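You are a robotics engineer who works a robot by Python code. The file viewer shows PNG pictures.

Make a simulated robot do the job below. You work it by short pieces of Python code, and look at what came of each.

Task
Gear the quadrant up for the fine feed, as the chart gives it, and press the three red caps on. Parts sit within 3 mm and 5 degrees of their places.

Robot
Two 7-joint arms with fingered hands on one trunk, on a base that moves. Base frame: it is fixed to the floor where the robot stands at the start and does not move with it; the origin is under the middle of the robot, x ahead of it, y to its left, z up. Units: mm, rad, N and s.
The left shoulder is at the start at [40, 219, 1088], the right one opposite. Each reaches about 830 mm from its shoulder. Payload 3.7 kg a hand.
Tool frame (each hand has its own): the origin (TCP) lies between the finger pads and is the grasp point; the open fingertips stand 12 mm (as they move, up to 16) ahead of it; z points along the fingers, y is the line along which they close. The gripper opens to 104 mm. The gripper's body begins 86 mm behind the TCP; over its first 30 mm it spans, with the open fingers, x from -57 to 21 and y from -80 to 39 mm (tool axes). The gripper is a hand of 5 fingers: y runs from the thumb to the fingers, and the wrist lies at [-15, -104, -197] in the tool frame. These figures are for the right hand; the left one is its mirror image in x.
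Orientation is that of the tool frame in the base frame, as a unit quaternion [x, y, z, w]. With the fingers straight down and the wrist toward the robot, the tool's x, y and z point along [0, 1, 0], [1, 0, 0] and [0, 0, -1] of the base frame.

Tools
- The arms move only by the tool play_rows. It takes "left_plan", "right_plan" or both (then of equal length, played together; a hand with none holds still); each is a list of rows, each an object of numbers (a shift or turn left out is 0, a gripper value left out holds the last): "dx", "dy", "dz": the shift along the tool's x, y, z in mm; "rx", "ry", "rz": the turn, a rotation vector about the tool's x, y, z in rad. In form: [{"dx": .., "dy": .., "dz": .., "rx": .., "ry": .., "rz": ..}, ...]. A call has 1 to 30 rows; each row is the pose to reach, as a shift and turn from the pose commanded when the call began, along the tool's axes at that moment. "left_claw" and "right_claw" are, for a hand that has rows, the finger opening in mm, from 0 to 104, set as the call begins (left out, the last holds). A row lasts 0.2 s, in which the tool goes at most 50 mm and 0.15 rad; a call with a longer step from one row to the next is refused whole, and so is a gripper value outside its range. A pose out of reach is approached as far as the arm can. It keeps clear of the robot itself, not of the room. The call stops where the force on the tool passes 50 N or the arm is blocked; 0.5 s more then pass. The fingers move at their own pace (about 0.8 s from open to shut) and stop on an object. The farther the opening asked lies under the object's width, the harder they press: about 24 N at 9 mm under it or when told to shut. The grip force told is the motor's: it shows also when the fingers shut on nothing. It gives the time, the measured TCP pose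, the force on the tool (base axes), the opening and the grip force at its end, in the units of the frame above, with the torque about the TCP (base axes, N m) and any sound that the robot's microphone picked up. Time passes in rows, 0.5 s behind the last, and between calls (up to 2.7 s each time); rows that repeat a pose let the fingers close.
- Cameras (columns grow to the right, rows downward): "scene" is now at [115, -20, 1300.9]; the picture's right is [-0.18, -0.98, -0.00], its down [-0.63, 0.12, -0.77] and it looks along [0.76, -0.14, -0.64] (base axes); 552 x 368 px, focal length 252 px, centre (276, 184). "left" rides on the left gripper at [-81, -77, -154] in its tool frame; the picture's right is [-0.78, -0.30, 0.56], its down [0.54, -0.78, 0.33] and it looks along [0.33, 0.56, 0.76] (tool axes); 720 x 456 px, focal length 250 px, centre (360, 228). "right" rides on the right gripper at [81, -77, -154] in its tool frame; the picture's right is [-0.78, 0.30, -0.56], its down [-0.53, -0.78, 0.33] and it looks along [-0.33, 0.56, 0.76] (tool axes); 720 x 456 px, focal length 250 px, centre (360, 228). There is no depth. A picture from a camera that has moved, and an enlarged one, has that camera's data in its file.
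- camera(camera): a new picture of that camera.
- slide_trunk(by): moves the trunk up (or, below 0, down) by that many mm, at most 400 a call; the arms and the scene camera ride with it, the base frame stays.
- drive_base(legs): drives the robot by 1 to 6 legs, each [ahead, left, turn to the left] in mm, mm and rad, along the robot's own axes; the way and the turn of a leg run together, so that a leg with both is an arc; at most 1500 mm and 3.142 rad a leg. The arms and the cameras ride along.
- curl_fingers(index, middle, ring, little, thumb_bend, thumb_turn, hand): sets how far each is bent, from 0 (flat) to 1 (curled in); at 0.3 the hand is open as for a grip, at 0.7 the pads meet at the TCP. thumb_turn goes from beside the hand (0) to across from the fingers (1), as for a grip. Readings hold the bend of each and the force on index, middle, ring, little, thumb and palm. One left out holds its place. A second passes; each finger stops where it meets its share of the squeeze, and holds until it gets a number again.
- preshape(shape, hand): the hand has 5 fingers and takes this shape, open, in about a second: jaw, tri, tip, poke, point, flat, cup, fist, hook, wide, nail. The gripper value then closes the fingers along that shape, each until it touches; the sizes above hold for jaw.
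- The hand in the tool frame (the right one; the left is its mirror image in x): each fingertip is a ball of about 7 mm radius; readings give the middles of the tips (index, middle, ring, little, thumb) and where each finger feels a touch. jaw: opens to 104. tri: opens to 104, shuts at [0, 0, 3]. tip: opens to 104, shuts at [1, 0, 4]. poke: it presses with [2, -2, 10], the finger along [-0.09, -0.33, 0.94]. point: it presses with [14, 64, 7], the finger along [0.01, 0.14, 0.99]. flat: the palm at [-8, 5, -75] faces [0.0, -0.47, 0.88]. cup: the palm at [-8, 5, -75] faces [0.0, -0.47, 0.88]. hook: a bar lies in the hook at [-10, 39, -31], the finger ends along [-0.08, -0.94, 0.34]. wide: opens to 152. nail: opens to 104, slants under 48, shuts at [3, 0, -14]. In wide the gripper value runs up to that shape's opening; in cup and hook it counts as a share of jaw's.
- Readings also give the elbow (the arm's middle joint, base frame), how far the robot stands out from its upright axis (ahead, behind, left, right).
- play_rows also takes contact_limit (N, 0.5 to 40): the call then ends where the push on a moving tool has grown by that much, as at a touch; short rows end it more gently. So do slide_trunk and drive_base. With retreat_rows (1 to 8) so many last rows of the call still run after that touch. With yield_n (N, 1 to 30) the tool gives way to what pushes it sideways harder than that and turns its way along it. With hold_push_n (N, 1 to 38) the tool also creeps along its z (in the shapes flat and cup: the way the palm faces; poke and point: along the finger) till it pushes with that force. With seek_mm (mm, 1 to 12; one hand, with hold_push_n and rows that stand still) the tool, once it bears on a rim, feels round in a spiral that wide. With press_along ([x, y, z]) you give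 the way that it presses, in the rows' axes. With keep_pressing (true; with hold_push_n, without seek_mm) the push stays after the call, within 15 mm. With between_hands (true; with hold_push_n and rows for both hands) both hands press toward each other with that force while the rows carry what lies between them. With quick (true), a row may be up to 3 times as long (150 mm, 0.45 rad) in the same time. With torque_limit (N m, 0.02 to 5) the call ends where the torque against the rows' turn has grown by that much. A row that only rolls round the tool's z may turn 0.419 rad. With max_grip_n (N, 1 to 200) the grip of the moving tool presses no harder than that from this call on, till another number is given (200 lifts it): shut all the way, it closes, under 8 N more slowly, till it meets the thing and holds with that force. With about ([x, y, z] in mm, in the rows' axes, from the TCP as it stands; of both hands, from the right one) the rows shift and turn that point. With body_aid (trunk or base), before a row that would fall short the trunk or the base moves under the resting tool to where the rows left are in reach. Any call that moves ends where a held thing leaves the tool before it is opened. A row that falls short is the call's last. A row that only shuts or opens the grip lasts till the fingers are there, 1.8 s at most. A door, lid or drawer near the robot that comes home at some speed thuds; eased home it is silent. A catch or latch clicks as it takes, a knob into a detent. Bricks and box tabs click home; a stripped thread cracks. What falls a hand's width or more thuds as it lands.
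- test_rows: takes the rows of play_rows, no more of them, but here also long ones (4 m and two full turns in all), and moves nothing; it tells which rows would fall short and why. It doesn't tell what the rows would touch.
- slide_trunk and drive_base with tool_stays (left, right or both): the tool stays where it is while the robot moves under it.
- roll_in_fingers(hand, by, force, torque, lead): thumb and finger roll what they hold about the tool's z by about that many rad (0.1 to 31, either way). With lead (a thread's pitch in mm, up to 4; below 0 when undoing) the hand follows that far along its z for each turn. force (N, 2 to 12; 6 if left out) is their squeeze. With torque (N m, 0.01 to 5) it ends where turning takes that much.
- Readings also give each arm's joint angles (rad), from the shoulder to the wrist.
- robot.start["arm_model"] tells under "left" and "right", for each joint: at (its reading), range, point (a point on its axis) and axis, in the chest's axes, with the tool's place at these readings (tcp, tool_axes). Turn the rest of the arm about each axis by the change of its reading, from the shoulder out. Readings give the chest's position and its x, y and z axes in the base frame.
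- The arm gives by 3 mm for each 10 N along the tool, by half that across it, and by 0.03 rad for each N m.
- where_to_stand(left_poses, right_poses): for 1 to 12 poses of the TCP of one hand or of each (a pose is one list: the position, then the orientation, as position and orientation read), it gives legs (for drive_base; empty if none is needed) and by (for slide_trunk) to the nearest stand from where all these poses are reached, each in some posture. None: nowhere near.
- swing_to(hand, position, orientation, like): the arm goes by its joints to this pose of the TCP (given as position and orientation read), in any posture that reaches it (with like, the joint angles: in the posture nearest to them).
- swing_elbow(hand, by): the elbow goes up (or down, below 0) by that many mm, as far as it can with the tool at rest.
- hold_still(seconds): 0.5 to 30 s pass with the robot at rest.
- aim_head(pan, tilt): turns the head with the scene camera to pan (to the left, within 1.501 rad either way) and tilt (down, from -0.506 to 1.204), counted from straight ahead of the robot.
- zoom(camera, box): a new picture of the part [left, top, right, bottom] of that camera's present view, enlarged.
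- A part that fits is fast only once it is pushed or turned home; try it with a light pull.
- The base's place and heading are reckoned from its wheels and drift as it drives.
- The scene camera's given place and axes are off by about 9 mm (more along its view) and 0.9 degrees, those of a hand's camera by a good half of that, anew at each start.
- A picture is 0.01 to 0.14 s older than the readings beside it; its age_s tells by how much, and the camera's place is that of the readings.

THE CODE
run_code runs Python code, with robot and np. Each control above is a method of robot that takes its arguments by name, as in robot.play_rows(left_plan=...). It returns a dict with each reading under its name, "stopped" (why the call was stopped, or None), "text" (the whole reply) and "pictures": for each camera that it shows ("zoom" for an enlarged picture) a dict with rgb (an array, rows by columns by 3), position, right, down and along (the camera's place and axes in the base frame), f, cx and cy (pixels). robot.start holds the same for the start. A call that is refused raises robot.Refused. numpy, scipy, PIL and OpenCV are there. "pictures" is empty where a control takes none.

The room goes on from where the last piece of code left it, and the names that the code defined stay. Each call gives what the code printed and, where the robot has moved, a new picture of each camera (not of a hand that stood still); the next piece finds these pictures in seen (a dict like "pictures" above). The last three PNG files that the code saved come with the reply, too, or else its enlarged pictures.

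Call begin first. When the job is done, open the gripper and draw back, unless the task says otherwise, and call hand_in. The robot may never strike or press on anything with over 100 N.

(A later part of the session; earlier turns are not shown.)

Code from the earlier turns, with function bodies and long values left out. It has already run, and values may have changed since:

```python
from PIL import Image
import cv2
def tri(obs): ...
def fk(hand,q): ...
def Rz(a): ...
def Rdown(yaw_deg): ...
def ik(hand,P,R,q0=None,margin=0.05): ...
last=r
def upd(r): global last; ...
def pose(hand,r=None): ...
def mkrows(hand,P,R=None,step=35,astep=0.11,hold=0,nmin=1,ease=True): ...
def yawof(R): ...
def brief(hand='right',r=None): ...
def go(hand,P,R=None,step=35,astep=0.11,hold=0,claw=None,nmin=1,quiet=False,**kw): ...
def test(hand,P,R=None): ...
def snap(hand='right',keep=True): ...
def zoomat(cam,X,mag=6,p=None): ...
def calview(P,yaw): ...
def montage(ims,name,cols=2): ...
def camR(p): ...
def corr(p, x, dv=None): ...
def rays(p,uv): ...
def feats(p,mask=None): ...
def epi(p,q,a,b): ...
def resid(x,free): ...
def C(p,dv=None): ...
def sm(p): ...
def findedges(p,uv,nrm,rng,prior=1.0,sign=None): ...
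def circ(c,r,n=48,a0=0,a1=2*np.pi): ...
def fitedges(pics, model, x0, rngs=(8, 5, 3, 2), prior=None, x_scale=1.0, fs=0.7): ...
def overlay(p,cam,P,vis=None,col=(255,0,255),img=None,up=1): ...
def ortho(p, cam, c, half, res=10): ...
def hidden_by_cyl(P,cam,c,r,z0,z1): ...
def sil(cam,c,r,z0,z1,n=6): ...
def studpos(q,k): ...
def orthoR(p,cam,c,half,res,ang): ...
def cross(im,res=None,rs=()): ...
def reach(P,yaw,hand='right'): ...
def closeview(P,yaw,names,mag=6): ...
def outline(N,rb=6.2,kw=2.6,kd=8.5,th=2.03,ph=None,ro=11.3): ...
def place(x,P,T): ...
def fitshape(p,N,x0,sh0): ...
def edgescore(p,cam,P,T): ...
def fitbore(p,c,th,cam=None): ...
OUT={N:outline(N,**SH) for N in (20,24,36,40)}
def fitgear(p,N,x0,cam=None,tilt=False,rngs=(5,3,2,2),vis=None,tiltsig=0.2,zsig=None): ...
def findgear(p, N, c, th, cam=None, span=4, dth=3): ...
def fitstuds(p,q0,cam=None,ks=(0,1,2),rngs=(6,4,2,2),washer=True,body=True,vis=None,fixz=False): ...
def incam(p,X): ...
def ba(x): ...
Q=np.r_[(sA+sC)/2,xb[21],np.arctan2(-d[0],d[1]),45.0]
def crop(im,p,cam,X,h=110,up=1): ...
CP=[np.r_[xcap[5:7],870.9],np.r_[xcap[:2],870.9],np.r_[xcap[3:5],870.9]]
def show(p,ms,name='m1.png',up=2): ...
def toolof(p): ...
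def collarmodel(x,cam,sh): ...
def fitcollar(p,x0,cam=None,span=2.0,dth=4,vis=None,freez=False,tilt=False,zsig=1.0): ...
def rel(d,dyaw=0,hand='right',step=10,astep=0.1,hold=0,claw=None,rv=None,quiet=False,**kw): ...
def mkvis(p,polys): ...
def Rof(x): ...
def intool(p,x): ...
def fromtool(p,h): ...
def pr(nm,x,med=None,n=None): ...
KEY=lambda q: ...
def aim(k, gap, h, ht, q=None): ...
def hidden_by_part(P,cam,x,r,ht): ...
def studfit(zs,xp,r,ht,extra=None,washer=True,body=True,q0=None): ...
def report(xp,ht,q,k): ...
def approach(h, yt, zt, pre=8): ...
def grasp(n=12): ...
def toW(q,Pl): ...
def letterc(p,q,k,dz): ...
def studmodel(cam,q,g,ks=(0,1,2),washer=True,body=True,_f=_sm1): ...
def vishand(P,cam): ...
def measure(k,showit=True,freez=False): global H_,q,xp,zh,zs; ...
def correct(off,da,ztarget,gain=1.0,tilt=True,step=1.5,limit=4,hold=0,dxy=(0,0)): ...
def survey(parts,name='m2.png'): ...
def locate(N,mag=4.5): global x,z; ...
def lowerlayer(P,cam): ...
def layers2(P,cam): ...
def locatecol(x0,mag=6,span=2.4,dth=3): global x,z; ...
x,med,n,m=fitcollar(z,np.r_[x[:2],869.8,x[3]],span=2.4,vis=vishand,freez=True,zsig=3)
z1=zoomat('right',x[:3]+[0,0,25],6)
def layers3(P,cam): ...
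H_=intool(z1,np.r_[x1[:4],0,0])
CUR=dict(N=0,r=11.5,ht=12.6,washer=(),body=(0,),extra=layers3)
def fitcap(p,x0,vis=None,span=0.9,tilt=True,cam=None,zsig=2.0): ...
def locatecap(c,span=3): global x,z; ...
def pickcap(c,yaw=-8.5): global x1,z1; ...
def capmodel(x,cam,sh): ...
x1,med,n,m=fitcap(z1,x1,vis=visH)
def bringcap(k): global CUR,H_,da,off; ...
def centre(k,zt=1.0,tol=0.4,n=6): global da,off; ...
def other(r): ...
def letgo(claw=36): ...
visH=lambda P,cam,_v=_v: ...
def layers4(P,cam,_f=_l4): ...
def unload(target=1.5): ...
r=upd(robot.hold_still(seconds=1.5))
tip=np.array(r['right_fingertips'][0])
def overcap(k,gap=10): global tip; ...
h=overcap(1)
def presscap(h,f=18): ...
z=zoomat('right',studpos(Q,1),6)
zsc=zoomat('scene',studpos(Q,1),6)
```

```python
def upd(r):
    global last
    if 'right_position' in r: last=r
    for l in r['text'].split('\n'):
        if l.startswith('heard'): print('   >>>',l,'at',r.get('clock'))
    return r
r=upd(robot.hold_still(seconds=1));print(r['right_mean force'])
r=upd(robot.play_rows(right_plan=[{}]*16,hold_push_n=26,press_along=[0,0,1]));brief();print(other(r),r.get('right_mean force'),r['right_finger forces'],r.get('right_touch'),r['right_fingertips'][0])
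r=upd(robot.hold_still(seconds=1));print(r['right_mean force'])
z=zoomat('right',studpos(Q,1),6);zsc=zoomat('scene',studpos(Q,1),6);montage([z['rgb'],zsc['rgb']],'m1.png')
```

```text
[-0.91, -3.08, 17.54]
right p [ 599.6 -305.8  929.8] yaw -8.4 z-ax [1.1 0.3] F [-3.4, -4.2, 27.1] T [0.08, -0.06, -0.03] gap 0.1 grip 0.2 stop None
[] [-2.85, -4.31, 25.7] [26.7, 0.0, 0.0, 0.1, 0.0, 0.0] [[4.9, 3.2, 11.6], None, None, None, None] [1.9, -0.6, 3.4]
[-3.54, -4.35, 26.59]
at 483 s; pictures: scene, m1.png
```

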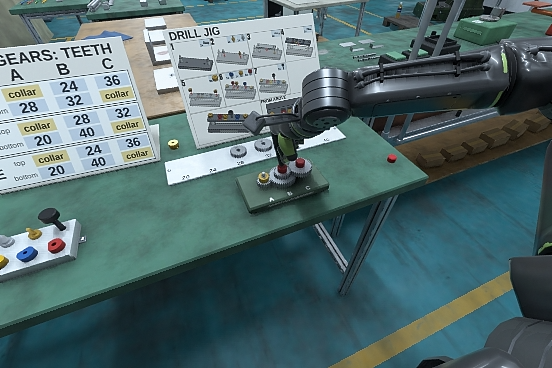

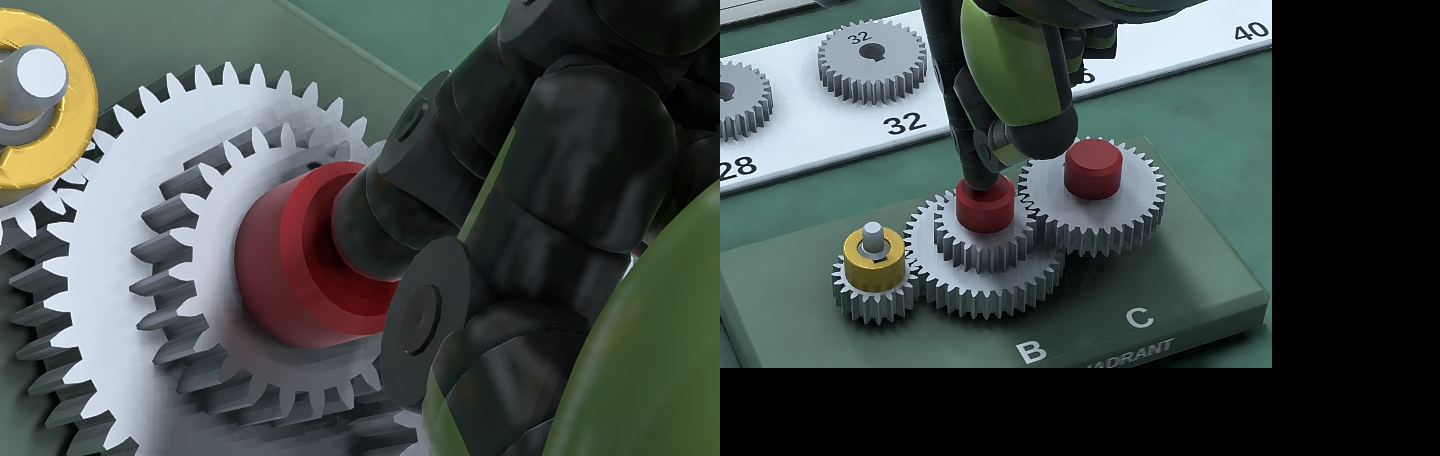

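```python
r=rel([0,0,20],step=1.5,hold=1)
r=rel([0,0,45],step=15)
r=upd(robot.preshape(shape='tri',hand='right'))
r=upd(robot.play_rows(right_plan=[{}]*4,right_claw=38));r=upd(robot.hold_still(seconds=1));print(r['right_fingertips'])
def gripseated(k,zt=-5.0,n=14):
    global H_,CUR
    top=studpos(Q,k)+[0,0,4.5]
    go('right',top+[0.5,0,25],Rdown(-8.5),step=12,hold=1,contact_limit=5)
    for i in range(3):
        upd(robot.hold_still(seconds=0.5));zz=zoomat('right',top,6);xx,med,nn,m=fitcap(zz,np.r_[top,KEY(Q)],span=3,vis=vishand,tilt=False);h=intool(zz,xx)[0];print(h,med)
        if np.linalg.norm(h-[0,-0.3,zt])<0.9 or i==2: break
        approach(h,-0.3,zt)
    H_=intool(zz,xx);CUR=dict(N=-1,r=11,ht=14.0,washer=(),body=(),extra=layers4)
    grasp(n)
gripseated(1)
off,da=measure(1)
def pulltest(k,fmax=3.0):
    global off,da
    z0_=off[2]
    for i in range(8):
        r=rel([0,0,1.0],step=0.5,hold=3,quiet=True);off,da=measure(k)
        if last['right_mean force'][2]<-fmax or off[2]>z0_+1.5: break
pulltest(1)
```

```text
right p [ 600.7 -305.3  934.2] yaw -8.4 z-ax [-0.1  0.2] F [-0.6, 0.4, 0.4] T [0.0, 0.0, -0.01] gap 0.1 grip 0.0 stop None
right p [ 598.5 -306.5  979.1] yaw -8.3 z-ax [-0.2  0.1] F [-0.1, 0.5, -0.5] T [-0.01, 0.03, 0.0] gap 0.1 grip 0.0 stop None
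[[9.2, 26.2, 4.6], [-8.8, 26.9, 3.1], [-25.0, -7.1, -55.3], [-36.5, -7.9, -62.2], [-0.8, -26.8, 3.5]]
right p [ 599.2 -305.8  949.7] yaw -8.3 z-ax [-0.2  0.1] F [0.7, 0.7, 0.2] T [-0.02, 0.02, -0.03] gap 37.9 grip 0.1 stop None
[-0.521 -0.397 24.893] 0.2160936990204758
right p [ 599.2 -306.4  920.7] yaw -8.4 z-ax [-0.1  0.2] F [0.4, 0.0, 0.9] T [0.0, -0.01, 0.0] gap 37.9 grip 0.0 stop None
[ 1.031 -0.457 -4.345] 0.2415427648533939
right p [ 599.1 -305.5  918.8] yaw -8.4 z-ax [-0.3  0.2] F [-0.9, -0.4, 0.4] T [-0.02, 0.0, -0.01] gap 37.9 grip 0.0 stop None
[-0.29  -0.645 -5.558] 0.25028487721857917
right p [ 599.1 -305.2  918.9] yaw -8.3 z-ax [-0.2  0.1] F [-0.4, 0.3, 0.6] T [-0.02, -0.04, -0.04] gap 14.2 grip 13.6 stop None
[5.5, 7.1, 0.1, 0.1, 12.1, 0.1] [[7.8, 11.5, 3.4], [-9.4, 12.6, 3.9], [-24.5, -6.8, -62.9], [-36.0, -7.9, -67.4], [0.3, -16.5, 3.0]] [[5.6, 9.0, 4.1], [-6.8, 8.1, 4.5], None, None, [-0.2, -12.0, 2.8]]
part [ 598.97 -306.65  925.25] ang 171.49 tilt [ 0.13 -0.58] med 0.10 n 118
  in tool [-0.61 -0.46 -5.7 ] ang -89.77
studs [ 598.98 -306.34  921.09] -8.5 0.13 205  meanF [-1.06, 0.47, -0.06] fing [5.5, 7.1, 0.0, 0.1, 12.2, 0.0]
offset of underside from stud [ 0.14 -0.28 -9.84] angle err -0.01 tilt [ 0.13 -0.58]
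part [ 599.07 -306.62  925.2 ] ang 171.49 tilt [ 0.13 -0.6 ] med 0.14 n 122
  in tool [-0.7  -0.08 -5.28] ang -89.77
studs [ 599.07 -306.28  921.08] -8.49 0.13 207  meanF [0.81, -0.66, -1.8] fing [5.6, 7.8, 0.1, 0.1, 11.8, 0.1]
offset of underside from stud [ 0.15 -0.3  -9.88] angle err -0.01 tilt [ 0.13 -0.6 ]
part [ 598.71 -307.19  924.12] ang 171.34 tilt [ 0.24 -0.56] med 0.15 n 118
  in tool [-0.6  -0.52 -4.99] ang -89.77
studs [ 598.74 -306.9   919.86] -8.67 0.12 178  meanF [-0.95, 0.95, -3.36] fing [5.1, 7.6, 0.1, 0.0, 12.4, 0.0]
offset of underside from stud [ 0.1  -0.23 -9.74] angle err 0.00 tilt [ 0.24 -0.56]
at 505 s; pictures: scene, right, left, m1.png
```

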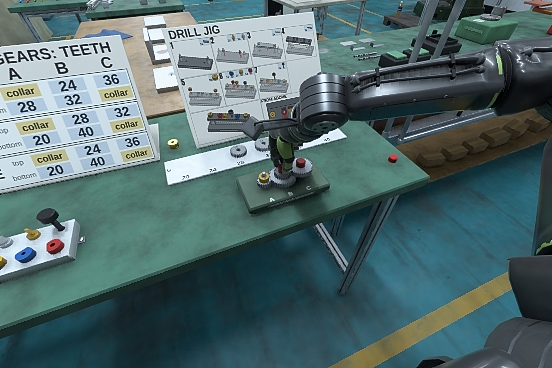

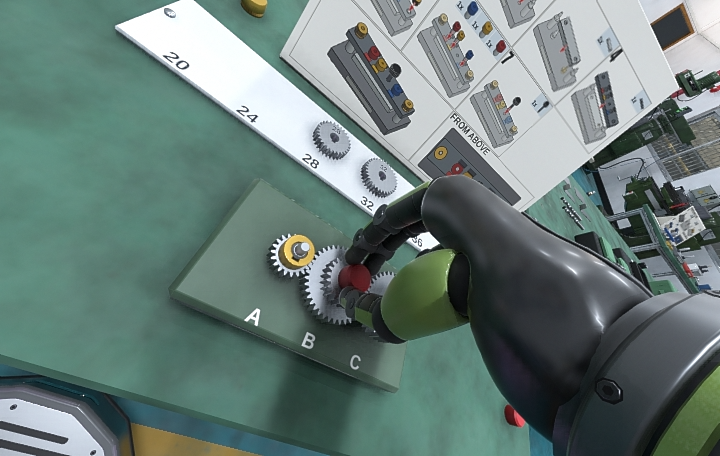

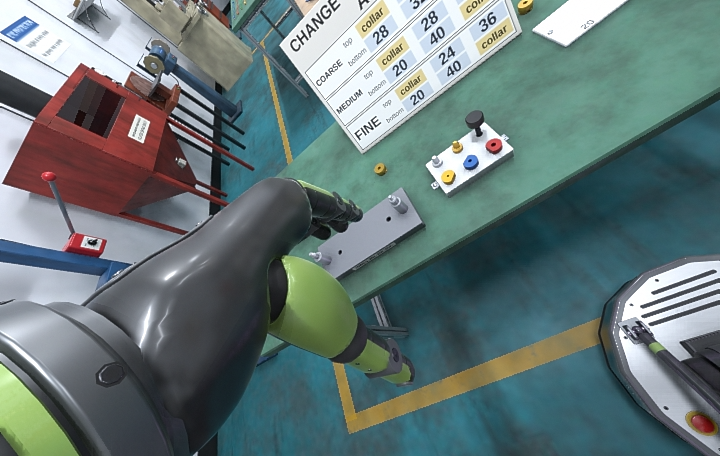

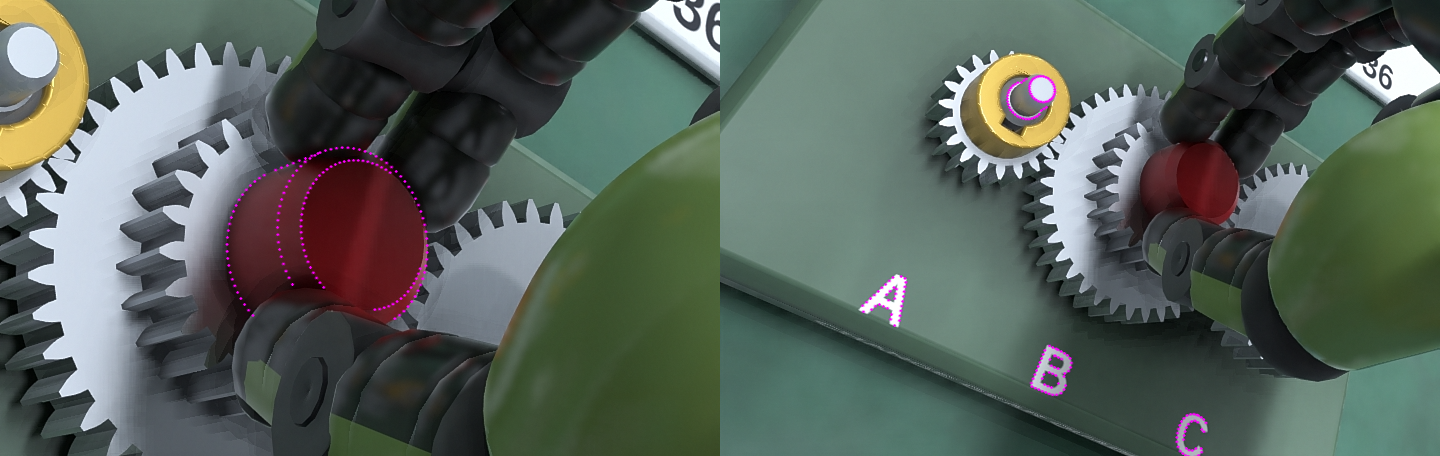

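```python
pulltest(1,4.8)
```

```text
part [ 598.68 -307.09  924.1 ] ang 171.30 tilt [ 0.15 -0.53] med 0.13 n 112
  in tool [-0.83 -0.87 -4.72] ang -89.77
studs [ 598.71 -306.82  919.84] -8.67 0.13 178  meanF [-1.97, -0.5, -5.27] fing [4.6, 7.3, 0.0, 0.1, 12.5, 0.0]
offset of underside from stud [ 0.1  -0.23 -9.74] angle err -0.03 tilt [ 0.15 -0.53]
at 506 s; pictures: scene, m1.png
```

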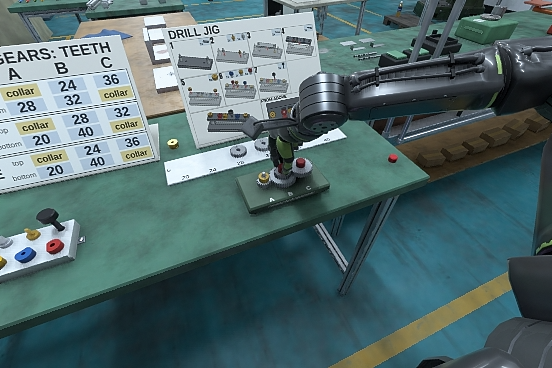

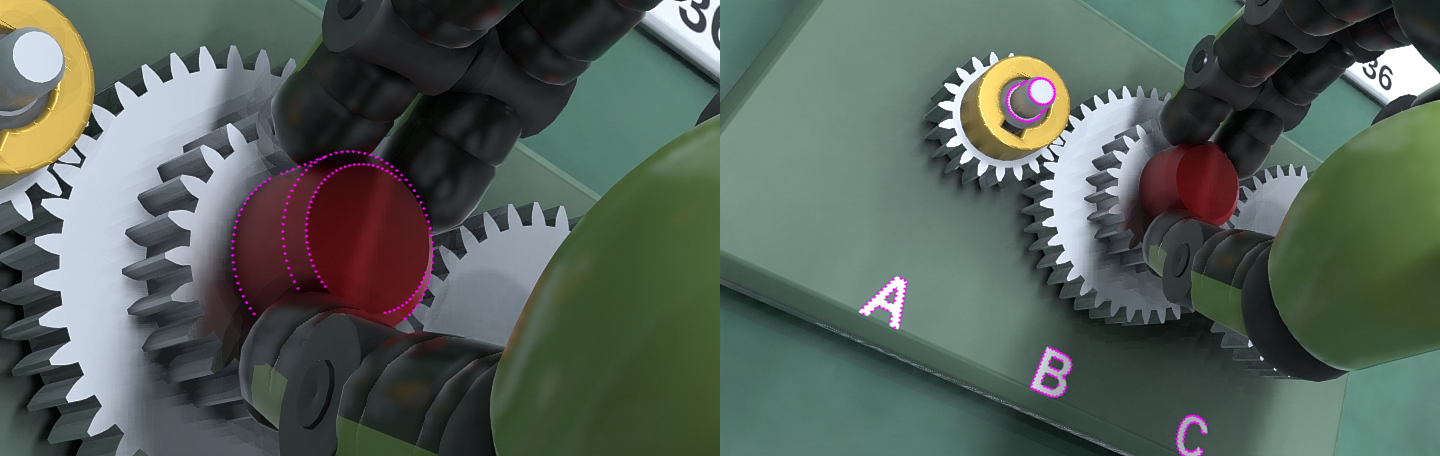

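```python
r=rel([0,0,-1.2],hold=1)
letgo()
def pickcap(c,yaw=-8.5,zt=-5.8):
    global z1,x1
    go('right',[c[0],c[1],965],Rdown(yaw),claw=40,step=25)
    go('right',[c[0]+1,c[1],900],Rdown(yaw),step=12,hold=1,contact_limit=5)
    h=locatecap(c,4)
    approach(h,-0.5,zt);h=locatecap(x)
    if np.linalg.norm(h-[0,-.5,zt])>1.0: approach(h,-.5,zt);h=locatecap(x,2)
    assert np.linalg.norm(h-[0,-.5,zt])<2.2
    grasp(14)
    r=rel([0,0,25],step=6,hold=2);print(r['right_finger forces'])
    upd(robot.hold_still(seconds=1))
    pf=snap(keep=False);tp,tR=toolof(pf);cc=tp+tR@h
    z1=zoomat('right',cc-[0,0,5],6,pf)
    x1,med,n,m=fitcap(z1,np.r_[cc,KEY(Q)],span=3,vis=vishand);pr('lifted',x1,med,n);print(intool(z1,x1)[0]);show(z1,[m],'m2.png')
pickcap(CP[2])
```

```text
right p [ 599.4 -304.5  919.1] yaw -8.3 z-ax [ 0.2 -0.3] F [-1.3, -0.9, -2.7] T [0.0, -0.03, -0.04] gap 13.3 grip 14.1 stop None
right p [ 599.  -304.6  918.6] yaw -8.3 z-ax [ 0.2 -0.3] F [-2.9, 0.7, -0.1] T [-0.01, 0.02, -0.03] gap 13.2 grip 13.9 stop None
   meanF [-1.52, 0.1, -0.05]
right p [ 598.1 -305.4  918.3] yaw -8.3 z-ax [ 0.1 -0.2] F [-0.1, 0.0, -0.3] T [0.01, -0.03, 0.03] gap 34.5 grip 0.0 stop None
right p [ 599.  -304.6  948.7] yaw -8.3 z-ax [ 0.2 -0.3] F [0.0, 0.3, 0.0] T [0.0, 0.02, -0.04] gap 34.7 grip 0.0 stop None
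right p [ 598.3 -305.9  969.6] yaw -8.4 z-ax [ 0.2 -0.3] F [-0.1, -0.7, -0.1] T [0.01, 0.0, 0.0] gap 34.7 grip 0.0 stop None
right p [ 531.1 -605.6  963.4] yaw -8.7 z-ax [-0.1  0.2] F [0.1, 0.4, -0.3] T [0.0, 0.0, -0.02] gap 37.9 grip 0.1 stop None
right p [ 528.2 -608.1  898.7] yaw -8.7 z-ax [-0.1  0.2] F [0.8, -0.7, -0.4] T [-0.01, -0.02, -0.03] gap 37.9 grip 0.0 stop None
cap [ 531.55 -608.15  869.46] ang 171.46 tilt [ 0. -0.] med 0.11 n 193
in tool [ 0.12   1.133 29.249] [0.0, 0.0, 0.1, 0.0, 0.0, 0.0]
right p [ 529.3 -607.4  865.2] yaw -8.7 z-ax [-0.1  0.1] F [-0.7, 0.0, 0.3] T [-0.01, -0.01, -0.02] gap 37.9 grip 0.0 stop None
cap [ 528.11 -606.03  871.71] ang 171.46 tilt [ 0. -0.] med 0.37 n 44
in tool [ 1.693 -0.669 -6.593] [0.0, 0.0, 0.0, 0.1, 0.1, 0.1]
right p [ 529.1 -606.2  866.8] yaw -8.7 z-ax [-0.1  0.1] F [-0.5, -0.3, -0.1] T [-0.02, 0.02, -0.03] gap 37.9 grip 0.0 stop None
cap [ 529.5  -607.93  870.56] ang 171.46 tilt [0. 0.] med 0.11 n 180
in tool [-1.311 -0.251 -3.772] [0.1, 0.0, 0.0, 0.0, 0.1, 0.0]
Traceback (most recent call last):
  File "code90", line 18, in <module>
    pickcap(CP[2])
    ~~~~~~~^^^^^^^
  File "code90", line 11, in pickcap
    assert np.linalg.norm(h-[0,-.5,zt])<2.2
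           ^^^^^^^^^^^^^^^^^^^^^^^^^^^^^^^^
AssertionError
at 523 s; pictures: scene, right, m1.png
```

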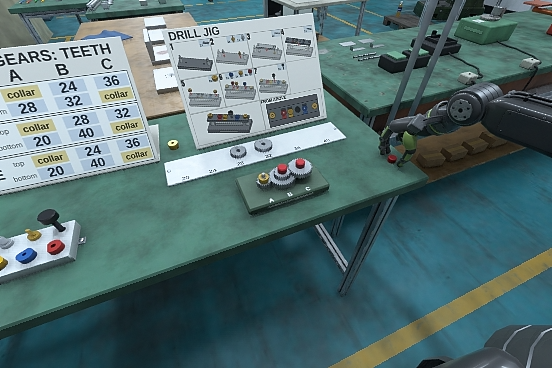

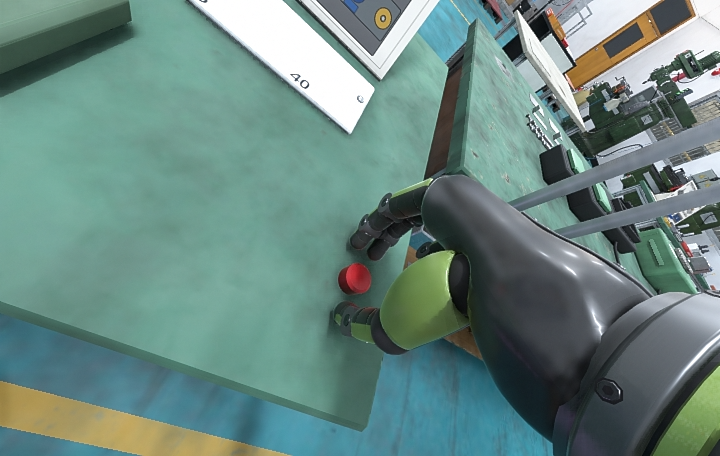

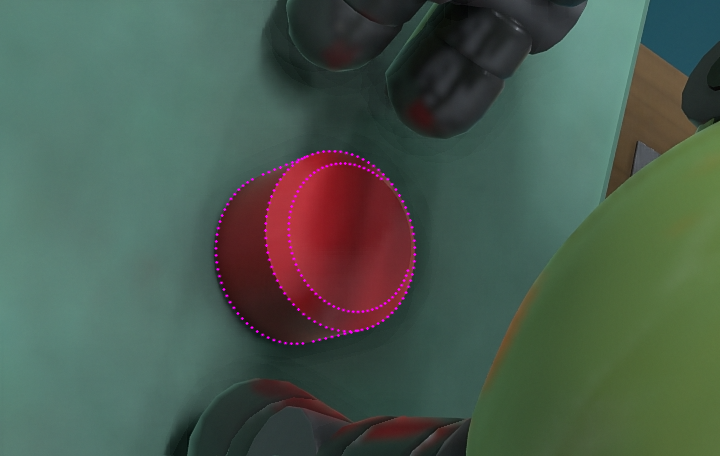

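```python
h=intool(z,x)[0];approach(h,-0.5,-5.9);h=locatecap(x,4)
assert np.linalg.norm(h-[0,-.5,-5.9])<1.8
grasp(14)
r=rel([0,0,25],step=6,hold=2);print(r['right_finger forces'])
upd(robot.hold_still(seconds=1))
pf=snap(keep=False);tp,tR=toolof(pf);cc=tp+tR@h
z1=zoomat('right',cc-[0,0,5],6,pf)
x1,med,n,m=fitcap(z1,np.r_[cc,KEY(Q)],span=3,vis=vishand);pr('lifted',x1,med,n);print(intool(z1,x1)[0]);show(z1,[m],'m2.png')
```

```text
right p [ 529.  -607.3  864.1] yaw -8.7 z-ax [-0.1  0.2] F [-0.3, 0.0, -0.2] T [0.0, 0.01, -0.02] gap 37.9 grip 0.1 stop None
cap [ 528.83 -608.23  870.46] ang 171.46 tilt [-0.  0.] med 0.14 n 179
in tool [-0.703 -0.781 -6.72 ] [0.0, 0.0, 0.0, 0.1, 0.0, 0.0]
right p [ 529.  -607.4  864.2] yaw -8.7 z-ax [-0.1  0.1] F [0.1, -0.3, -0.4] T [0.06, -0.01, 0.0] gap 13.1 grip 14.4 stop None
[6.0, 7.2, 0.0, 0.1, 13.5, 0.1] [[9.1, 11.9, 4.4], [-8.2, 13.1, 3.5], [-24.1, -7.0, -59.7], [-35.5, -7.8, -65.6], [0.1, -16.5, 2.7]] [[5.5, 8.1, 4.6], [-6.7, 9.5, 3.8], None, None, [-1.9, -12.1, 3.2]]
right p [ 529.5 -607.3  890.2] yaw -8.7 z-ax [-0.1  0.2] F [-0.3, -0.3, -0.8] T [-0.01, -0.01, 0.02] gap 13.1 grip 14.3 stop None
   meanF [-0.31, 0.27, -0.32]
[6.7, 7.5, 0.0, 0.0, 13.9, 0.1]
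lifted [ 529.41 -609.32  894.86] ang 171.46 tilt [0.19 0.16] med 0.12 n 134
[-1.449 -0.115 -6.956]
at 529 s; pictures: scene, right, m1.png, m2.png
```

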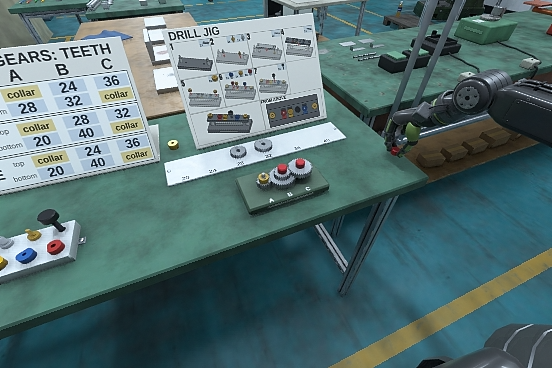

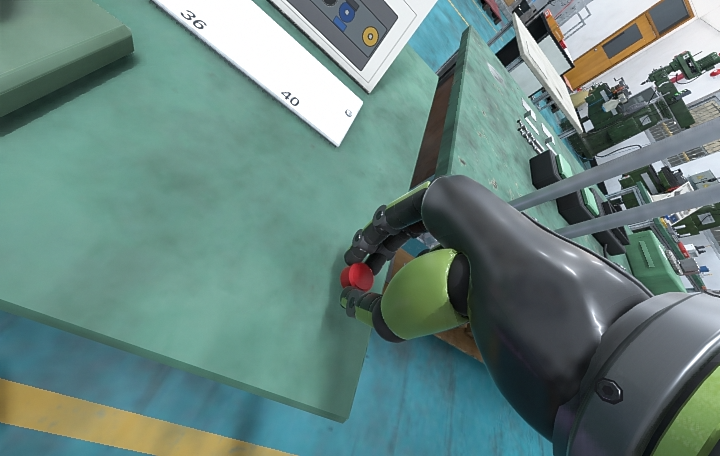

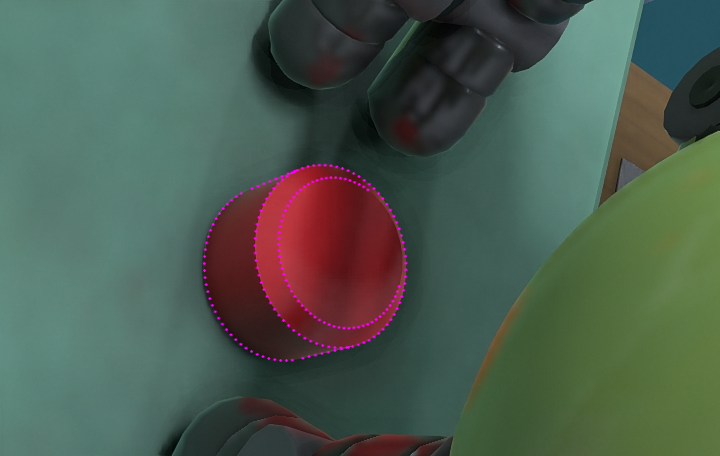

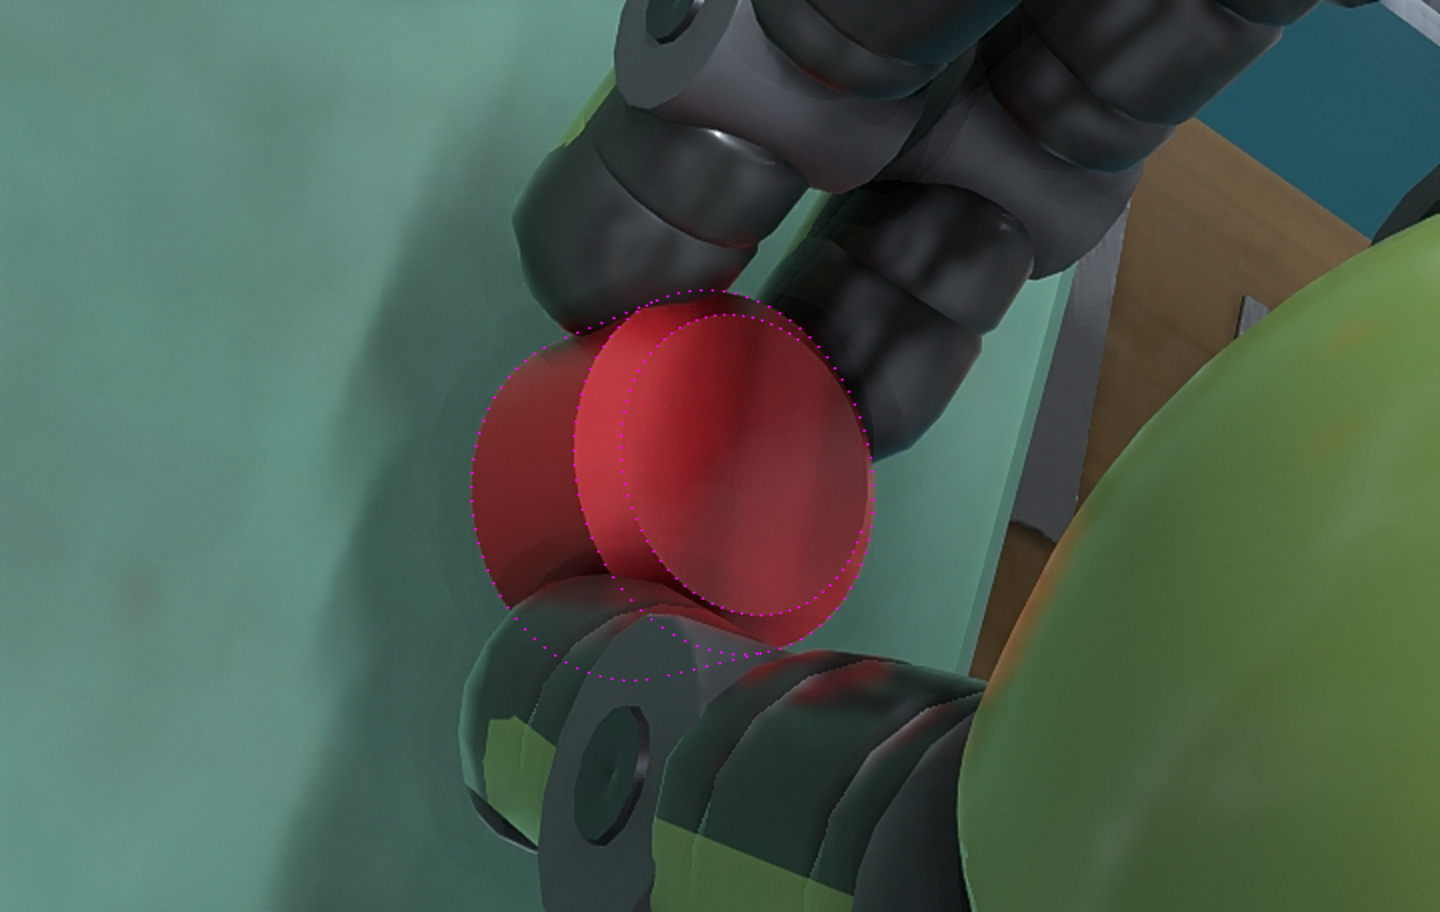

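```python
_v=mkvis(z1,[[(252,100),(260,145),(286,170),(320,158),(362,152),(385,100),(400,0),(310,0)],[(225,380),(238,325),(270,290),(310,283),(350,297),(385,322),(420,322),(500,340),(500,456),(230,456)]])
visH=lambda P,cam,_v=_v:_v(P,cam)&vishand(P,cam)
_sm2=studmodel
def studmodel(cam,q,g,ks=(0,1,2),washer=True,body=True,_f=_sm2):
    P,T,V=_f(cam,q,g,ks,washer,body)
    P0,T0,K=OUT[20];m=K==2
    Pg,Tg=place(np.r_[studpos(q,0)+[0.09,-0.22,-22.42],KEY(q)+np.radians(1.6)],P0[m],T0[m])
    Vg=~hidden_by_cyl(Pg,cam,studpos(q,0),12,q[2]-22.3,q[2]-9.5)&((Pg-studpos(q,0))@Rz(q[3])[:,1]>-6)
    return np.r_[P,Pg],np.r_[T,Tg],np.r_[V,Vg]
def layers4(P,cam):
    v=vishand(P,cam)
    for k,r_,a,b in [(0,12,-22,-10),(1,20,-23,-10.4),(2,29,-23,-10),(1,12,-10,5),(2,12,-10,5)]: v&=~hidden_by_cyl(P,cam,studpos(Q,k),r_,Q[2]+a,Q[2]+b)
    return v
bringcap(0)
centre(0,tol=0.5,n=3)
```

```text
[ 605.798 -259.822  940.75 ] -8.669663128290404
right p [ 530.9 -606.8  963.7] yaw -8.7 z-ax [-0.1  0.1] F [0.6, 0.8, 0.5] T [0.02, 0.01, -0.01] gap 12.4 grip 14.0 stop None
right p [ 602.9 -260.9  964.6] yaw -8.7 z-ax [-0.1  0.1] F [0.2, -0.6, 0.5] T [0.03, -0.01, 0.05] gap 12.4 grip 13.9 stop None
right p [ 605.7 -260.2  941.2] yaw -8.6 z-ax [ 0.3 -0.2] F [0.1, 0.5, -0.3] T [-0.03, -0.02, 0.03] gap 12.5 grip 14.3 stop None
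part [ 606.97 -261.96  947.49] ang 171.44 tilt [0.69 0.53] med 0.13 n 129
  in tool [-0.83  0.33 -6.92] ang -90.13
studs [ 599.41 -306.87  918.43] -8.55 0.28 188  meanF [-0.63, 0.33, -0.04] fing [7.7, 7.4, 0.0, 0.0, 13.1, 0.0]
offset of underside from stud [ 0.74  0.58 15.06] angle err -0.01 tilt [0.69 0.53]
right p [ 604.9 -258.4  931.5] yaw -8.5 z-ax [ 0.5 -0.4] F [-0.2, 0.4, 0.4] T [0.01, 0.01, -0.03] gap 12.5 grip 14.2 stop None
part [ 606.15 -259.53  937.39] ang 171.43 tilt [0.76 0.34] med 0.12 n 132
  in tool [-1.1   0.42 -6.9 ] ang -90.14
studs [ 598.35 -304.85  919.5 ] -8.55 0.27 184  meanF [-0.19, -0.01, -0.21] fing [7.3, 8.1, 0.1, 0.0, 13.6, 0.0]
offset of underside from stud [1.02 1.01 3.89] angle err -0.02 tilt [0.76 0.34]
right p [ 605.1 -260.4  927.8] yaw -8.4 z-ax [ 1.1 -1.6] F [-0.1, 0.4, -0.4] T [0.0, -0.01, -0.02] gap 12.5 grip 13.9 stop None
part [ 604.35 -261.06  934.78] ang 171.52 tilt [-0.52 -0.12] med 0.14 n 132
  in tool [-1.07  0.39 -6.97] ang -90.14
studs [ 597.83 -305.07  919.71] -8.39 0.3 173  meanF [-0.22, -0.12, -0.28] fing [7.2, 8.2, 0.0, 0.1, 13.5, 0.2]
offset of underside from stud [-0.02 -0.64  1.07] angle err -0.09 tilt [-0.52 -0.12]
right p [ 605.2 -260.6  927.8] yaw -8.4 z-ax [ 1.1 -1.6] F [-0.7, 0.2, 0.2] T [0.0, 0.01, -0.01] gap 12.4 grip 14.4 stop None
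part [ 604.57 -261.89  934.92] ang 171.51 tilt [0.58 0.54] med 0.13 n 130
  in tool [-1.77  0.71 -6.98] ang -90.16
studs [ 597.81 -305.09  919.78] -8.42 0.25 178  meanF [0.01, -0.17, -0.21] fing [6.5, 8.8, 0.0, 0.0, 13.8, 0.0]
offset of underside from stud [ 0.04 -1.17  1.15] angle err -0.07 tilt [0.58 0.54]
right p [ 603.7 -258.6  927.7] yaw -8.4 z-ax [ 1.1 -1.6] F [-0.3, 0.1, -0.1] T [0.0, 0.0, 0.01] gap 12.7 grip 13.6 stop None
part [ 604.98 -259.75  934.94] ang 171.50 tilt [0.24 1.21] med 0.13 n 128
  in tool [-1.29  1.03 -7.03] ang -90.18
studs [ 598.08 -305.06  919.18] -8.53 0.29 175  meanF [0.03, 0.04, 0.02] fing [5.5, 7.3, 0.0, 0.0, 13.2, 0.0]
offset of underside from stud [-0.07  0.87  1.77] angle err 0.03 tilt [0.24 1.21]
right p [ 604.  -261.1  927.4] yaw -8.4 z-ax [ 1.1 -1.6] F [0.1, 0.5, -0.5] T [-0.01, -0.02, -0.02] gap 12.9 grip 14.5 stop None
part [ 604.89 -260.63  933.58] ang 171.46 tilt [-1.47  0.29] med 0.14 n 130
  in tool [-0.89 -0.14 -6.76] ang -90.15
studs [ 598.6  -305.32  919.32] -8.51 0.31 182  meanF [0.0, -0.05, 0.41] fing [6.8, 8.6, 0.0, 0.0, 13.1, 0.0]
offset of underside from stud [-0.44 -0.17  0.27] angle err -0.03 tilt [-1.47  0.29]
at 544 s; pictures: scene, right, m1.png
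```

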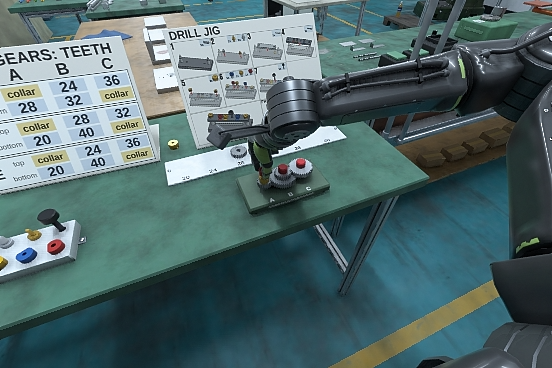

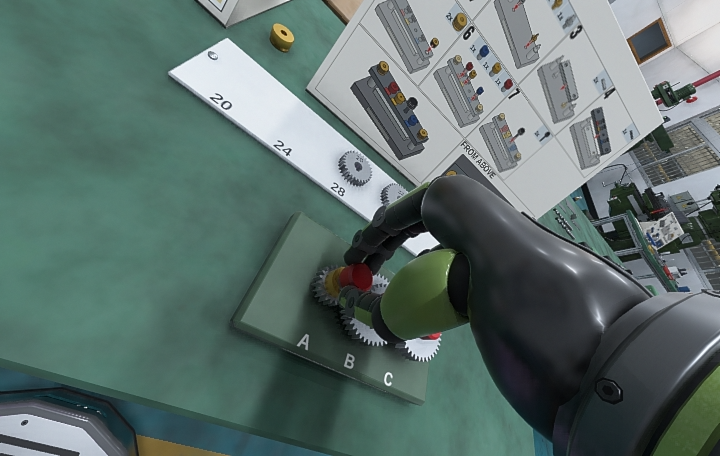

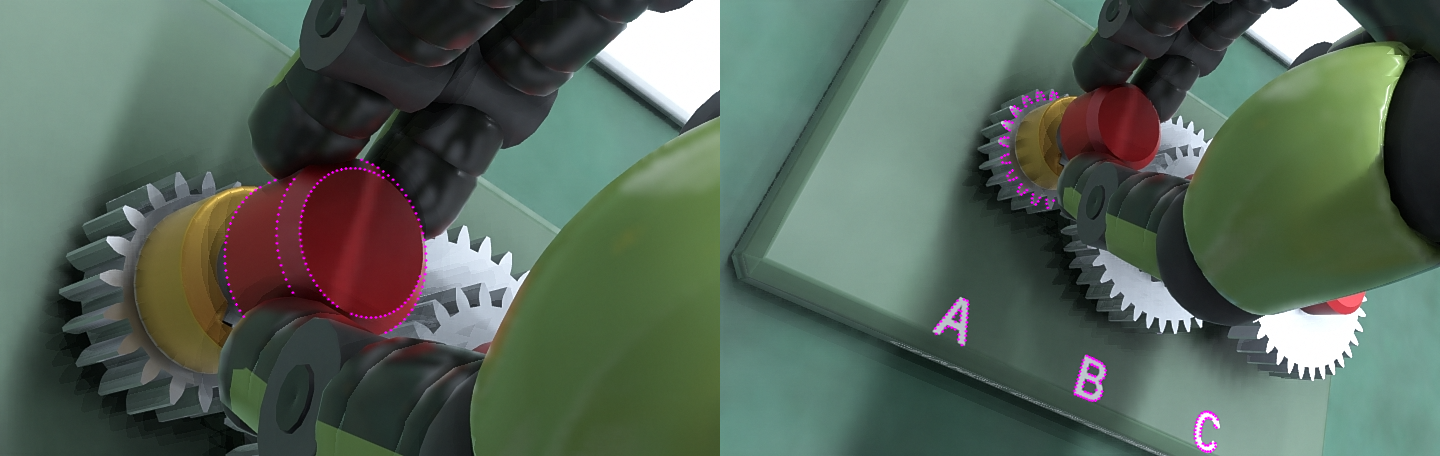

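```python
r=correct(off,0,-6,gain=0.5,tilt=False,step=0.35,limit=4,hold=0);off,da=measure(0)
if off[2]<-4:
    r=correct(off,0,-10,gain=0.3,tilt=True,step=0.4,limit=6,hold=2);off,da=measure(0)
```

```text
right p [ 605.5 -259.7  921.2] yaw -8.4 z-ax [ 1.1 -1.6] F [-0.7, 0.2, 1.0] T [0.0, 0.01, -0.01] gap 12.5 grip 14.3 stop None
part [ 606.58 -261.23  928.61] ang 171.42 tilt [-2.7   0.92] med 0.15 n 137
  in tool [-1.25  0.38 -6.99] ang -90.15
studs [ 599.59 -306.36  919.99] -8.51 0.32 178  meanF [0.03, -0.58, 0.32] fing [6.8, 8.4, 0.0, 0.0, 13.3, 0.0]
offset of underside from stud [ 0.11 -0.03 -5.37] angle err -0.07 tilt [-2.7   0.92]
right p [ 605.2 -259.4  916.3] yaw -8.6 z-ax [2.3 1. ] F [0.5, 0.3, 2.5] T [-0.03, -0.02, 0.02] gap 12.6 grip 14.1 stop None
   meanF [0.55, 0.77, 2.41]
part [ 604.51 -260.58  925.73] ang 171.44 tilt [ 0.22 -0.14] med 0.14 n 134
  in tool [-1.09  0.3  -7.4 ] ang -90.15
studs [ 597.72 -304.89  920.8 ] -8.42 0.33 163  meanF [-0.13, 0.63, 2.63] fing [7.5, 8.7, 0.0, 0.0, 13.7, 0.0]
offset of underside from stud [ 0.23 -0.15 -9.07] angle err -0.14 tilt [ 0.22 -0.14]
at 552 s; pictures: scene, right, m1.png
```

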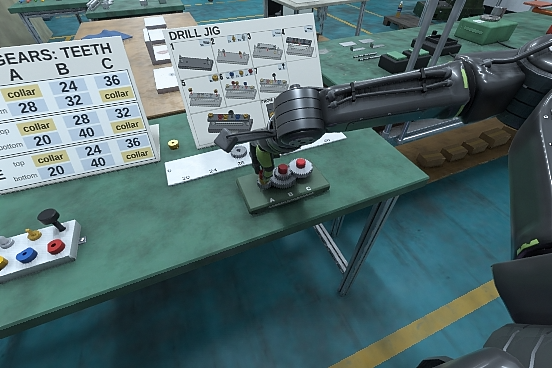

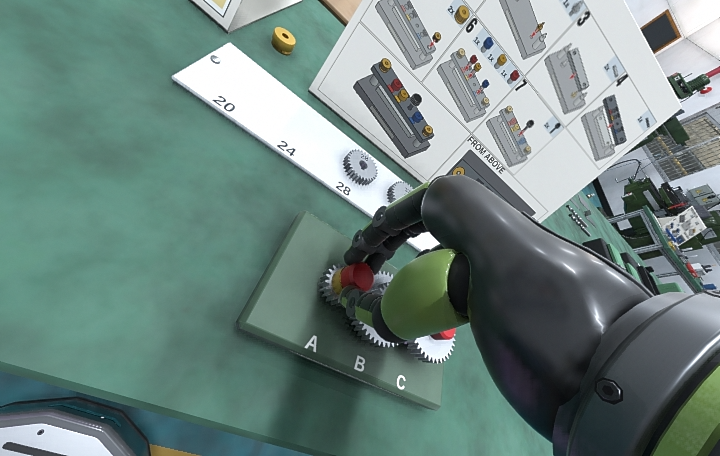

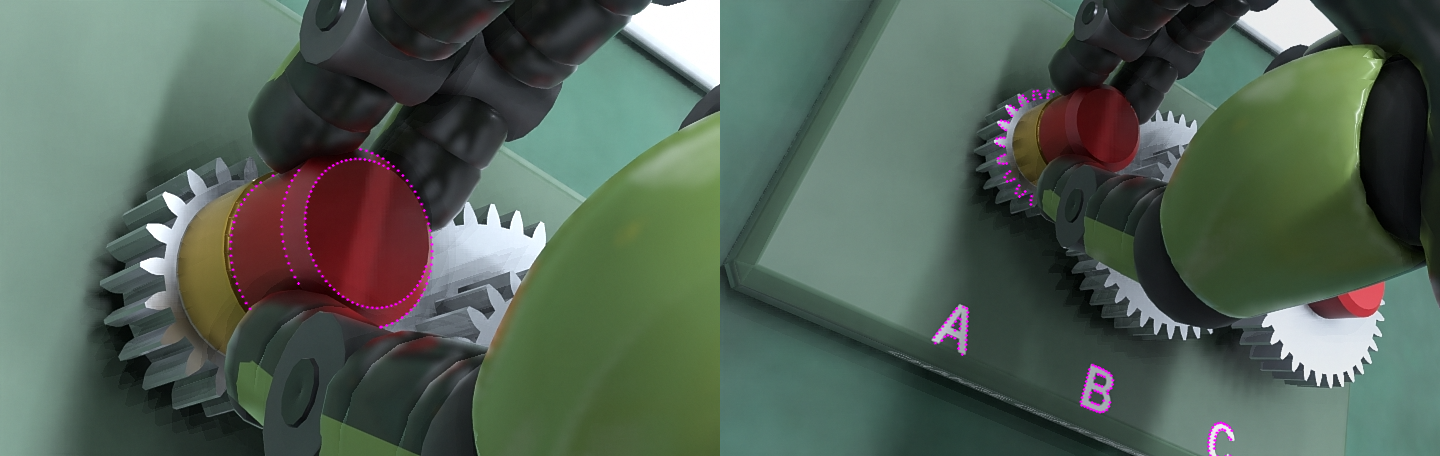

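```python
r=upd(robot.play_rows(right_plan=[{}]*16,hold_push_n=18));brief();print(r.get('right_mean force'),r['right_finger forces'],r.get('right_touch'))
off,da=measure(0)
```

```text
>>> heard: snap at 555.5
right p [ 605.8 -259.   909.7] yaw -8.6 z-ax [2.8 1. ] F [-0.8, -0.2, 15.5] T [-0.03, 0.0, -0.03] gap 14.0 grip 14.1 stop None
[-0.61, -0.25, 14.76] [6.8, 9.8, 0.0, 0.1, 14.2, 0.1] [[6.1, 5.4, 2.8], [-7.2, 8.8, 5.9], None, None, [-0.2, -11.4, 2.1]]
part [ 604.82 -257.21  916.85] ang 171.57 tilt [ 0.6  -5.53] med 0.40 n 34
  in tool [ 0.4  -1.7  -8.89] ang -90.20
studs [ 598.75 -304.59  919.57] -8.58 0.13 125  meanF [-0.96, 0.9, 15.58] fing [6.8, 8.6, 0.0, 0.1, 13.5, 0.0]
offset of underside from stud [  0.7    3.03 -16.65] angle err 0.15 tilt [ 0.6  -5.53]
at 556 s; pictures: scene, right, m1.png
```

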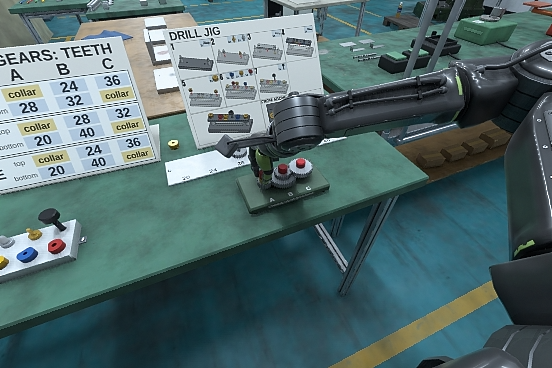

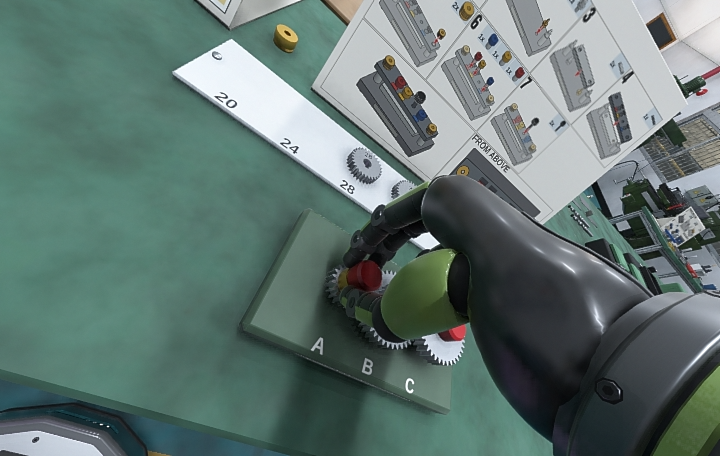

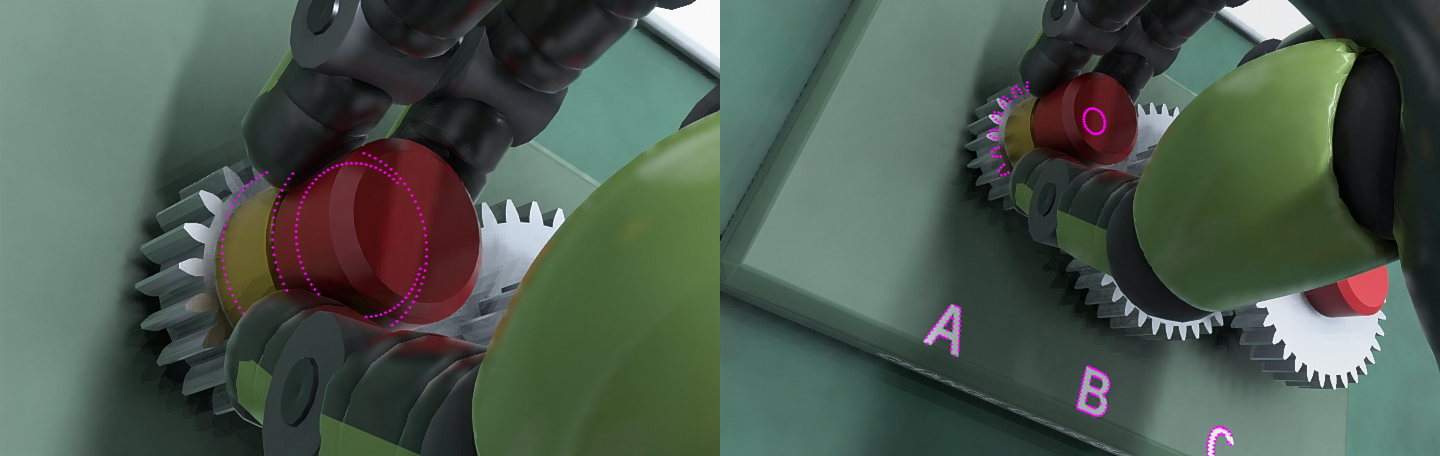

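```python
unload()
r=upd(robot.play_rows(right_plan=[{}]*3,right_claw=37));brief()
r=rel([0,0,35],step=6,contact_limit=5)
gripseated(0)
off,da=measure(0)
pulltest(0,3.5)
```

```text
[-1.12, 1.47, 2.79] [605.8, -259.1, 905.4] []
[-0.2, 0.73, 1.77] [605.7, -259.0, 905.6] []
[-0.32, 1.97, 0.41] [605.3, -259.7, 906.9] []
right p [ 605.5 -260.   906.3] yaw -8.6 z-ax [2.1 1.1] F [0.2, -0.6, 0.5] T [0.02, -0.01, 0.02] gap 38.2 grip 0.0 stop None
right p [ 605.9 -261.3  940.9] yaw -8.6 z-ax [2.1 1.1] F [-0.5, 0.2, -1.1] T [0.02, 0.01, 0.01] gap 38.2 grip 0.1 stop None
right p [ 605.2 -260.8  949.1] yaw -8.6 z-ax [-0.1  0.2] F [-0.4, 0.0, -0.9] T [-0.03, -0.02, 0.0] gap 38.2 grip 0.0 stop None
[-1.265  0.362 24.173] 0.16797755850437524
right p [ 605.3 -260.   921.2] yaw -8.6 z-ax [-0.1  0.2] F [0.7, 0.8, -0.4] T [0.01, -0.04, -0.02] gap 38.2 grip 0.1 stop None
[-0.806 -0.384 -4.572] 0.19706430591321547
right p [ 604.3 -261.1  920.9] yaw -8.6 z-ax [-0.1  0.2] F [1.2, -0.9, 0.3] T [0.04, -0.03, 0.01] gap 38.2 grip 0.1 stop None
[ 0.096 -0.151 -5.27 ] 0.18691695402339406
right p [ 604.8 -260.8  920.6] yaw -8.6 z-ax [0.  0.2] F [2.1, 0.8, -0.4] T [-0.01, -0.02, -0.03] gap 15.1 grip 9.9 stop None
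[4.7, 5.5, 0.1, 0.0, 8.0, 0.1] [[9.4, 11.9, 3.9], [-9.5, 12.1, 4.5], [-25.1, -7.3, -60.4], [-35.3, -8.1, -65.9], [-0.1, -16.9, 2.9]] [[5.8, 7.8, 3.6], [-7.6, 7.7, 3.8], None, None, [-1.3, -12.8, 2.1]]
part [ 606.4  -261.01  926.19] ang 171.48 tilt [0.29 0.01] med 0.15 n 123
  in tool [-0.11 -0.7  -5.48] ang -90.18
studs [ 599.39 -305.37  920.61] -8.48 0.3 178  meanF [1.82, 0.18, -0.16] fing [4.3, 5.3, 0.0, 0.0, 8.0, 0.0]
offset of underside from stud [ 0.38 -0.08 -8.41] angle err -0.04 tilt [0.29 0.01]
part [ 606.42 -260.98  926.18] ang 171.49 tilt [ 0.31 -0.06] med 0.11 n 122
  in tool [ 0.14 -0.79 -4.98] ang -90.18
studs [ 599.41 -305.35  920.63] -8.55 0.33 182  meanF [0.78, 2.23, -0.66] fing [6.0, 6.7, 0.1, 0.0, 11.3, 0.0]
offset of underside from stud [ 0.34 -0.06 -8.45] angle err 0.04 tilt [ 0.31 -0.06]
part [ 606.42 -260.99  926.24] ang 171.50 tilt [0.35 0.05] med 0.15 n 119
  in tool [ 0.12 -0.71 -5.04] ang -90.18
studs [ 599.45 -305.28  920.7 ] -8.48 0.3 179  meanF [0.71, 2.73, -0.61] fing [6.0, 7.9, 0.1, 0.1, 12.4, 0.1]
offset of underside from stud [ 0.32 -0.13 -8.46] angle err -0.02 tilt [0.35 0.05]
part [ 605.06 -260.8   924.84] ang 171.50 tilt [ 0.34 -0.01] med 0.17 n 122
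  in tool [ 0.15 -0.73 -4.62] ang -90.18
studs [ 598.07 -305.06  919.4 ] -8.48 0.29 178  meanF [1.06, 2.86, -2.72] fing [6.1, 7.5, 0.1, 0.0, 12.0, 0.0]
offset of underside from stud [ 0.35 -0.17 -8.56] angle err -0.02 tilt [ 0.34 -0.01]
part [ 604.47 -260.62  925.37] ang 171.55 tilt [ 0.21 -0.05] med 0.11 n 120
  in tool [ 0.17 -0.79 -4.14] ang -90.18
studs [ 597.55 -304.82  920.11] -8.39 0.32 175  meanF [0.49, 2.7, -5.25] fing [5.8, 7.1, 0.1, 0.1, 11.7, 0.0]
offset of underside from stud [ 0.36 -0.27 -8.74] angle err -0.05 tilt [ 0.21 -0.05]
at 579 s; pictures: scene, right, m1.png
```

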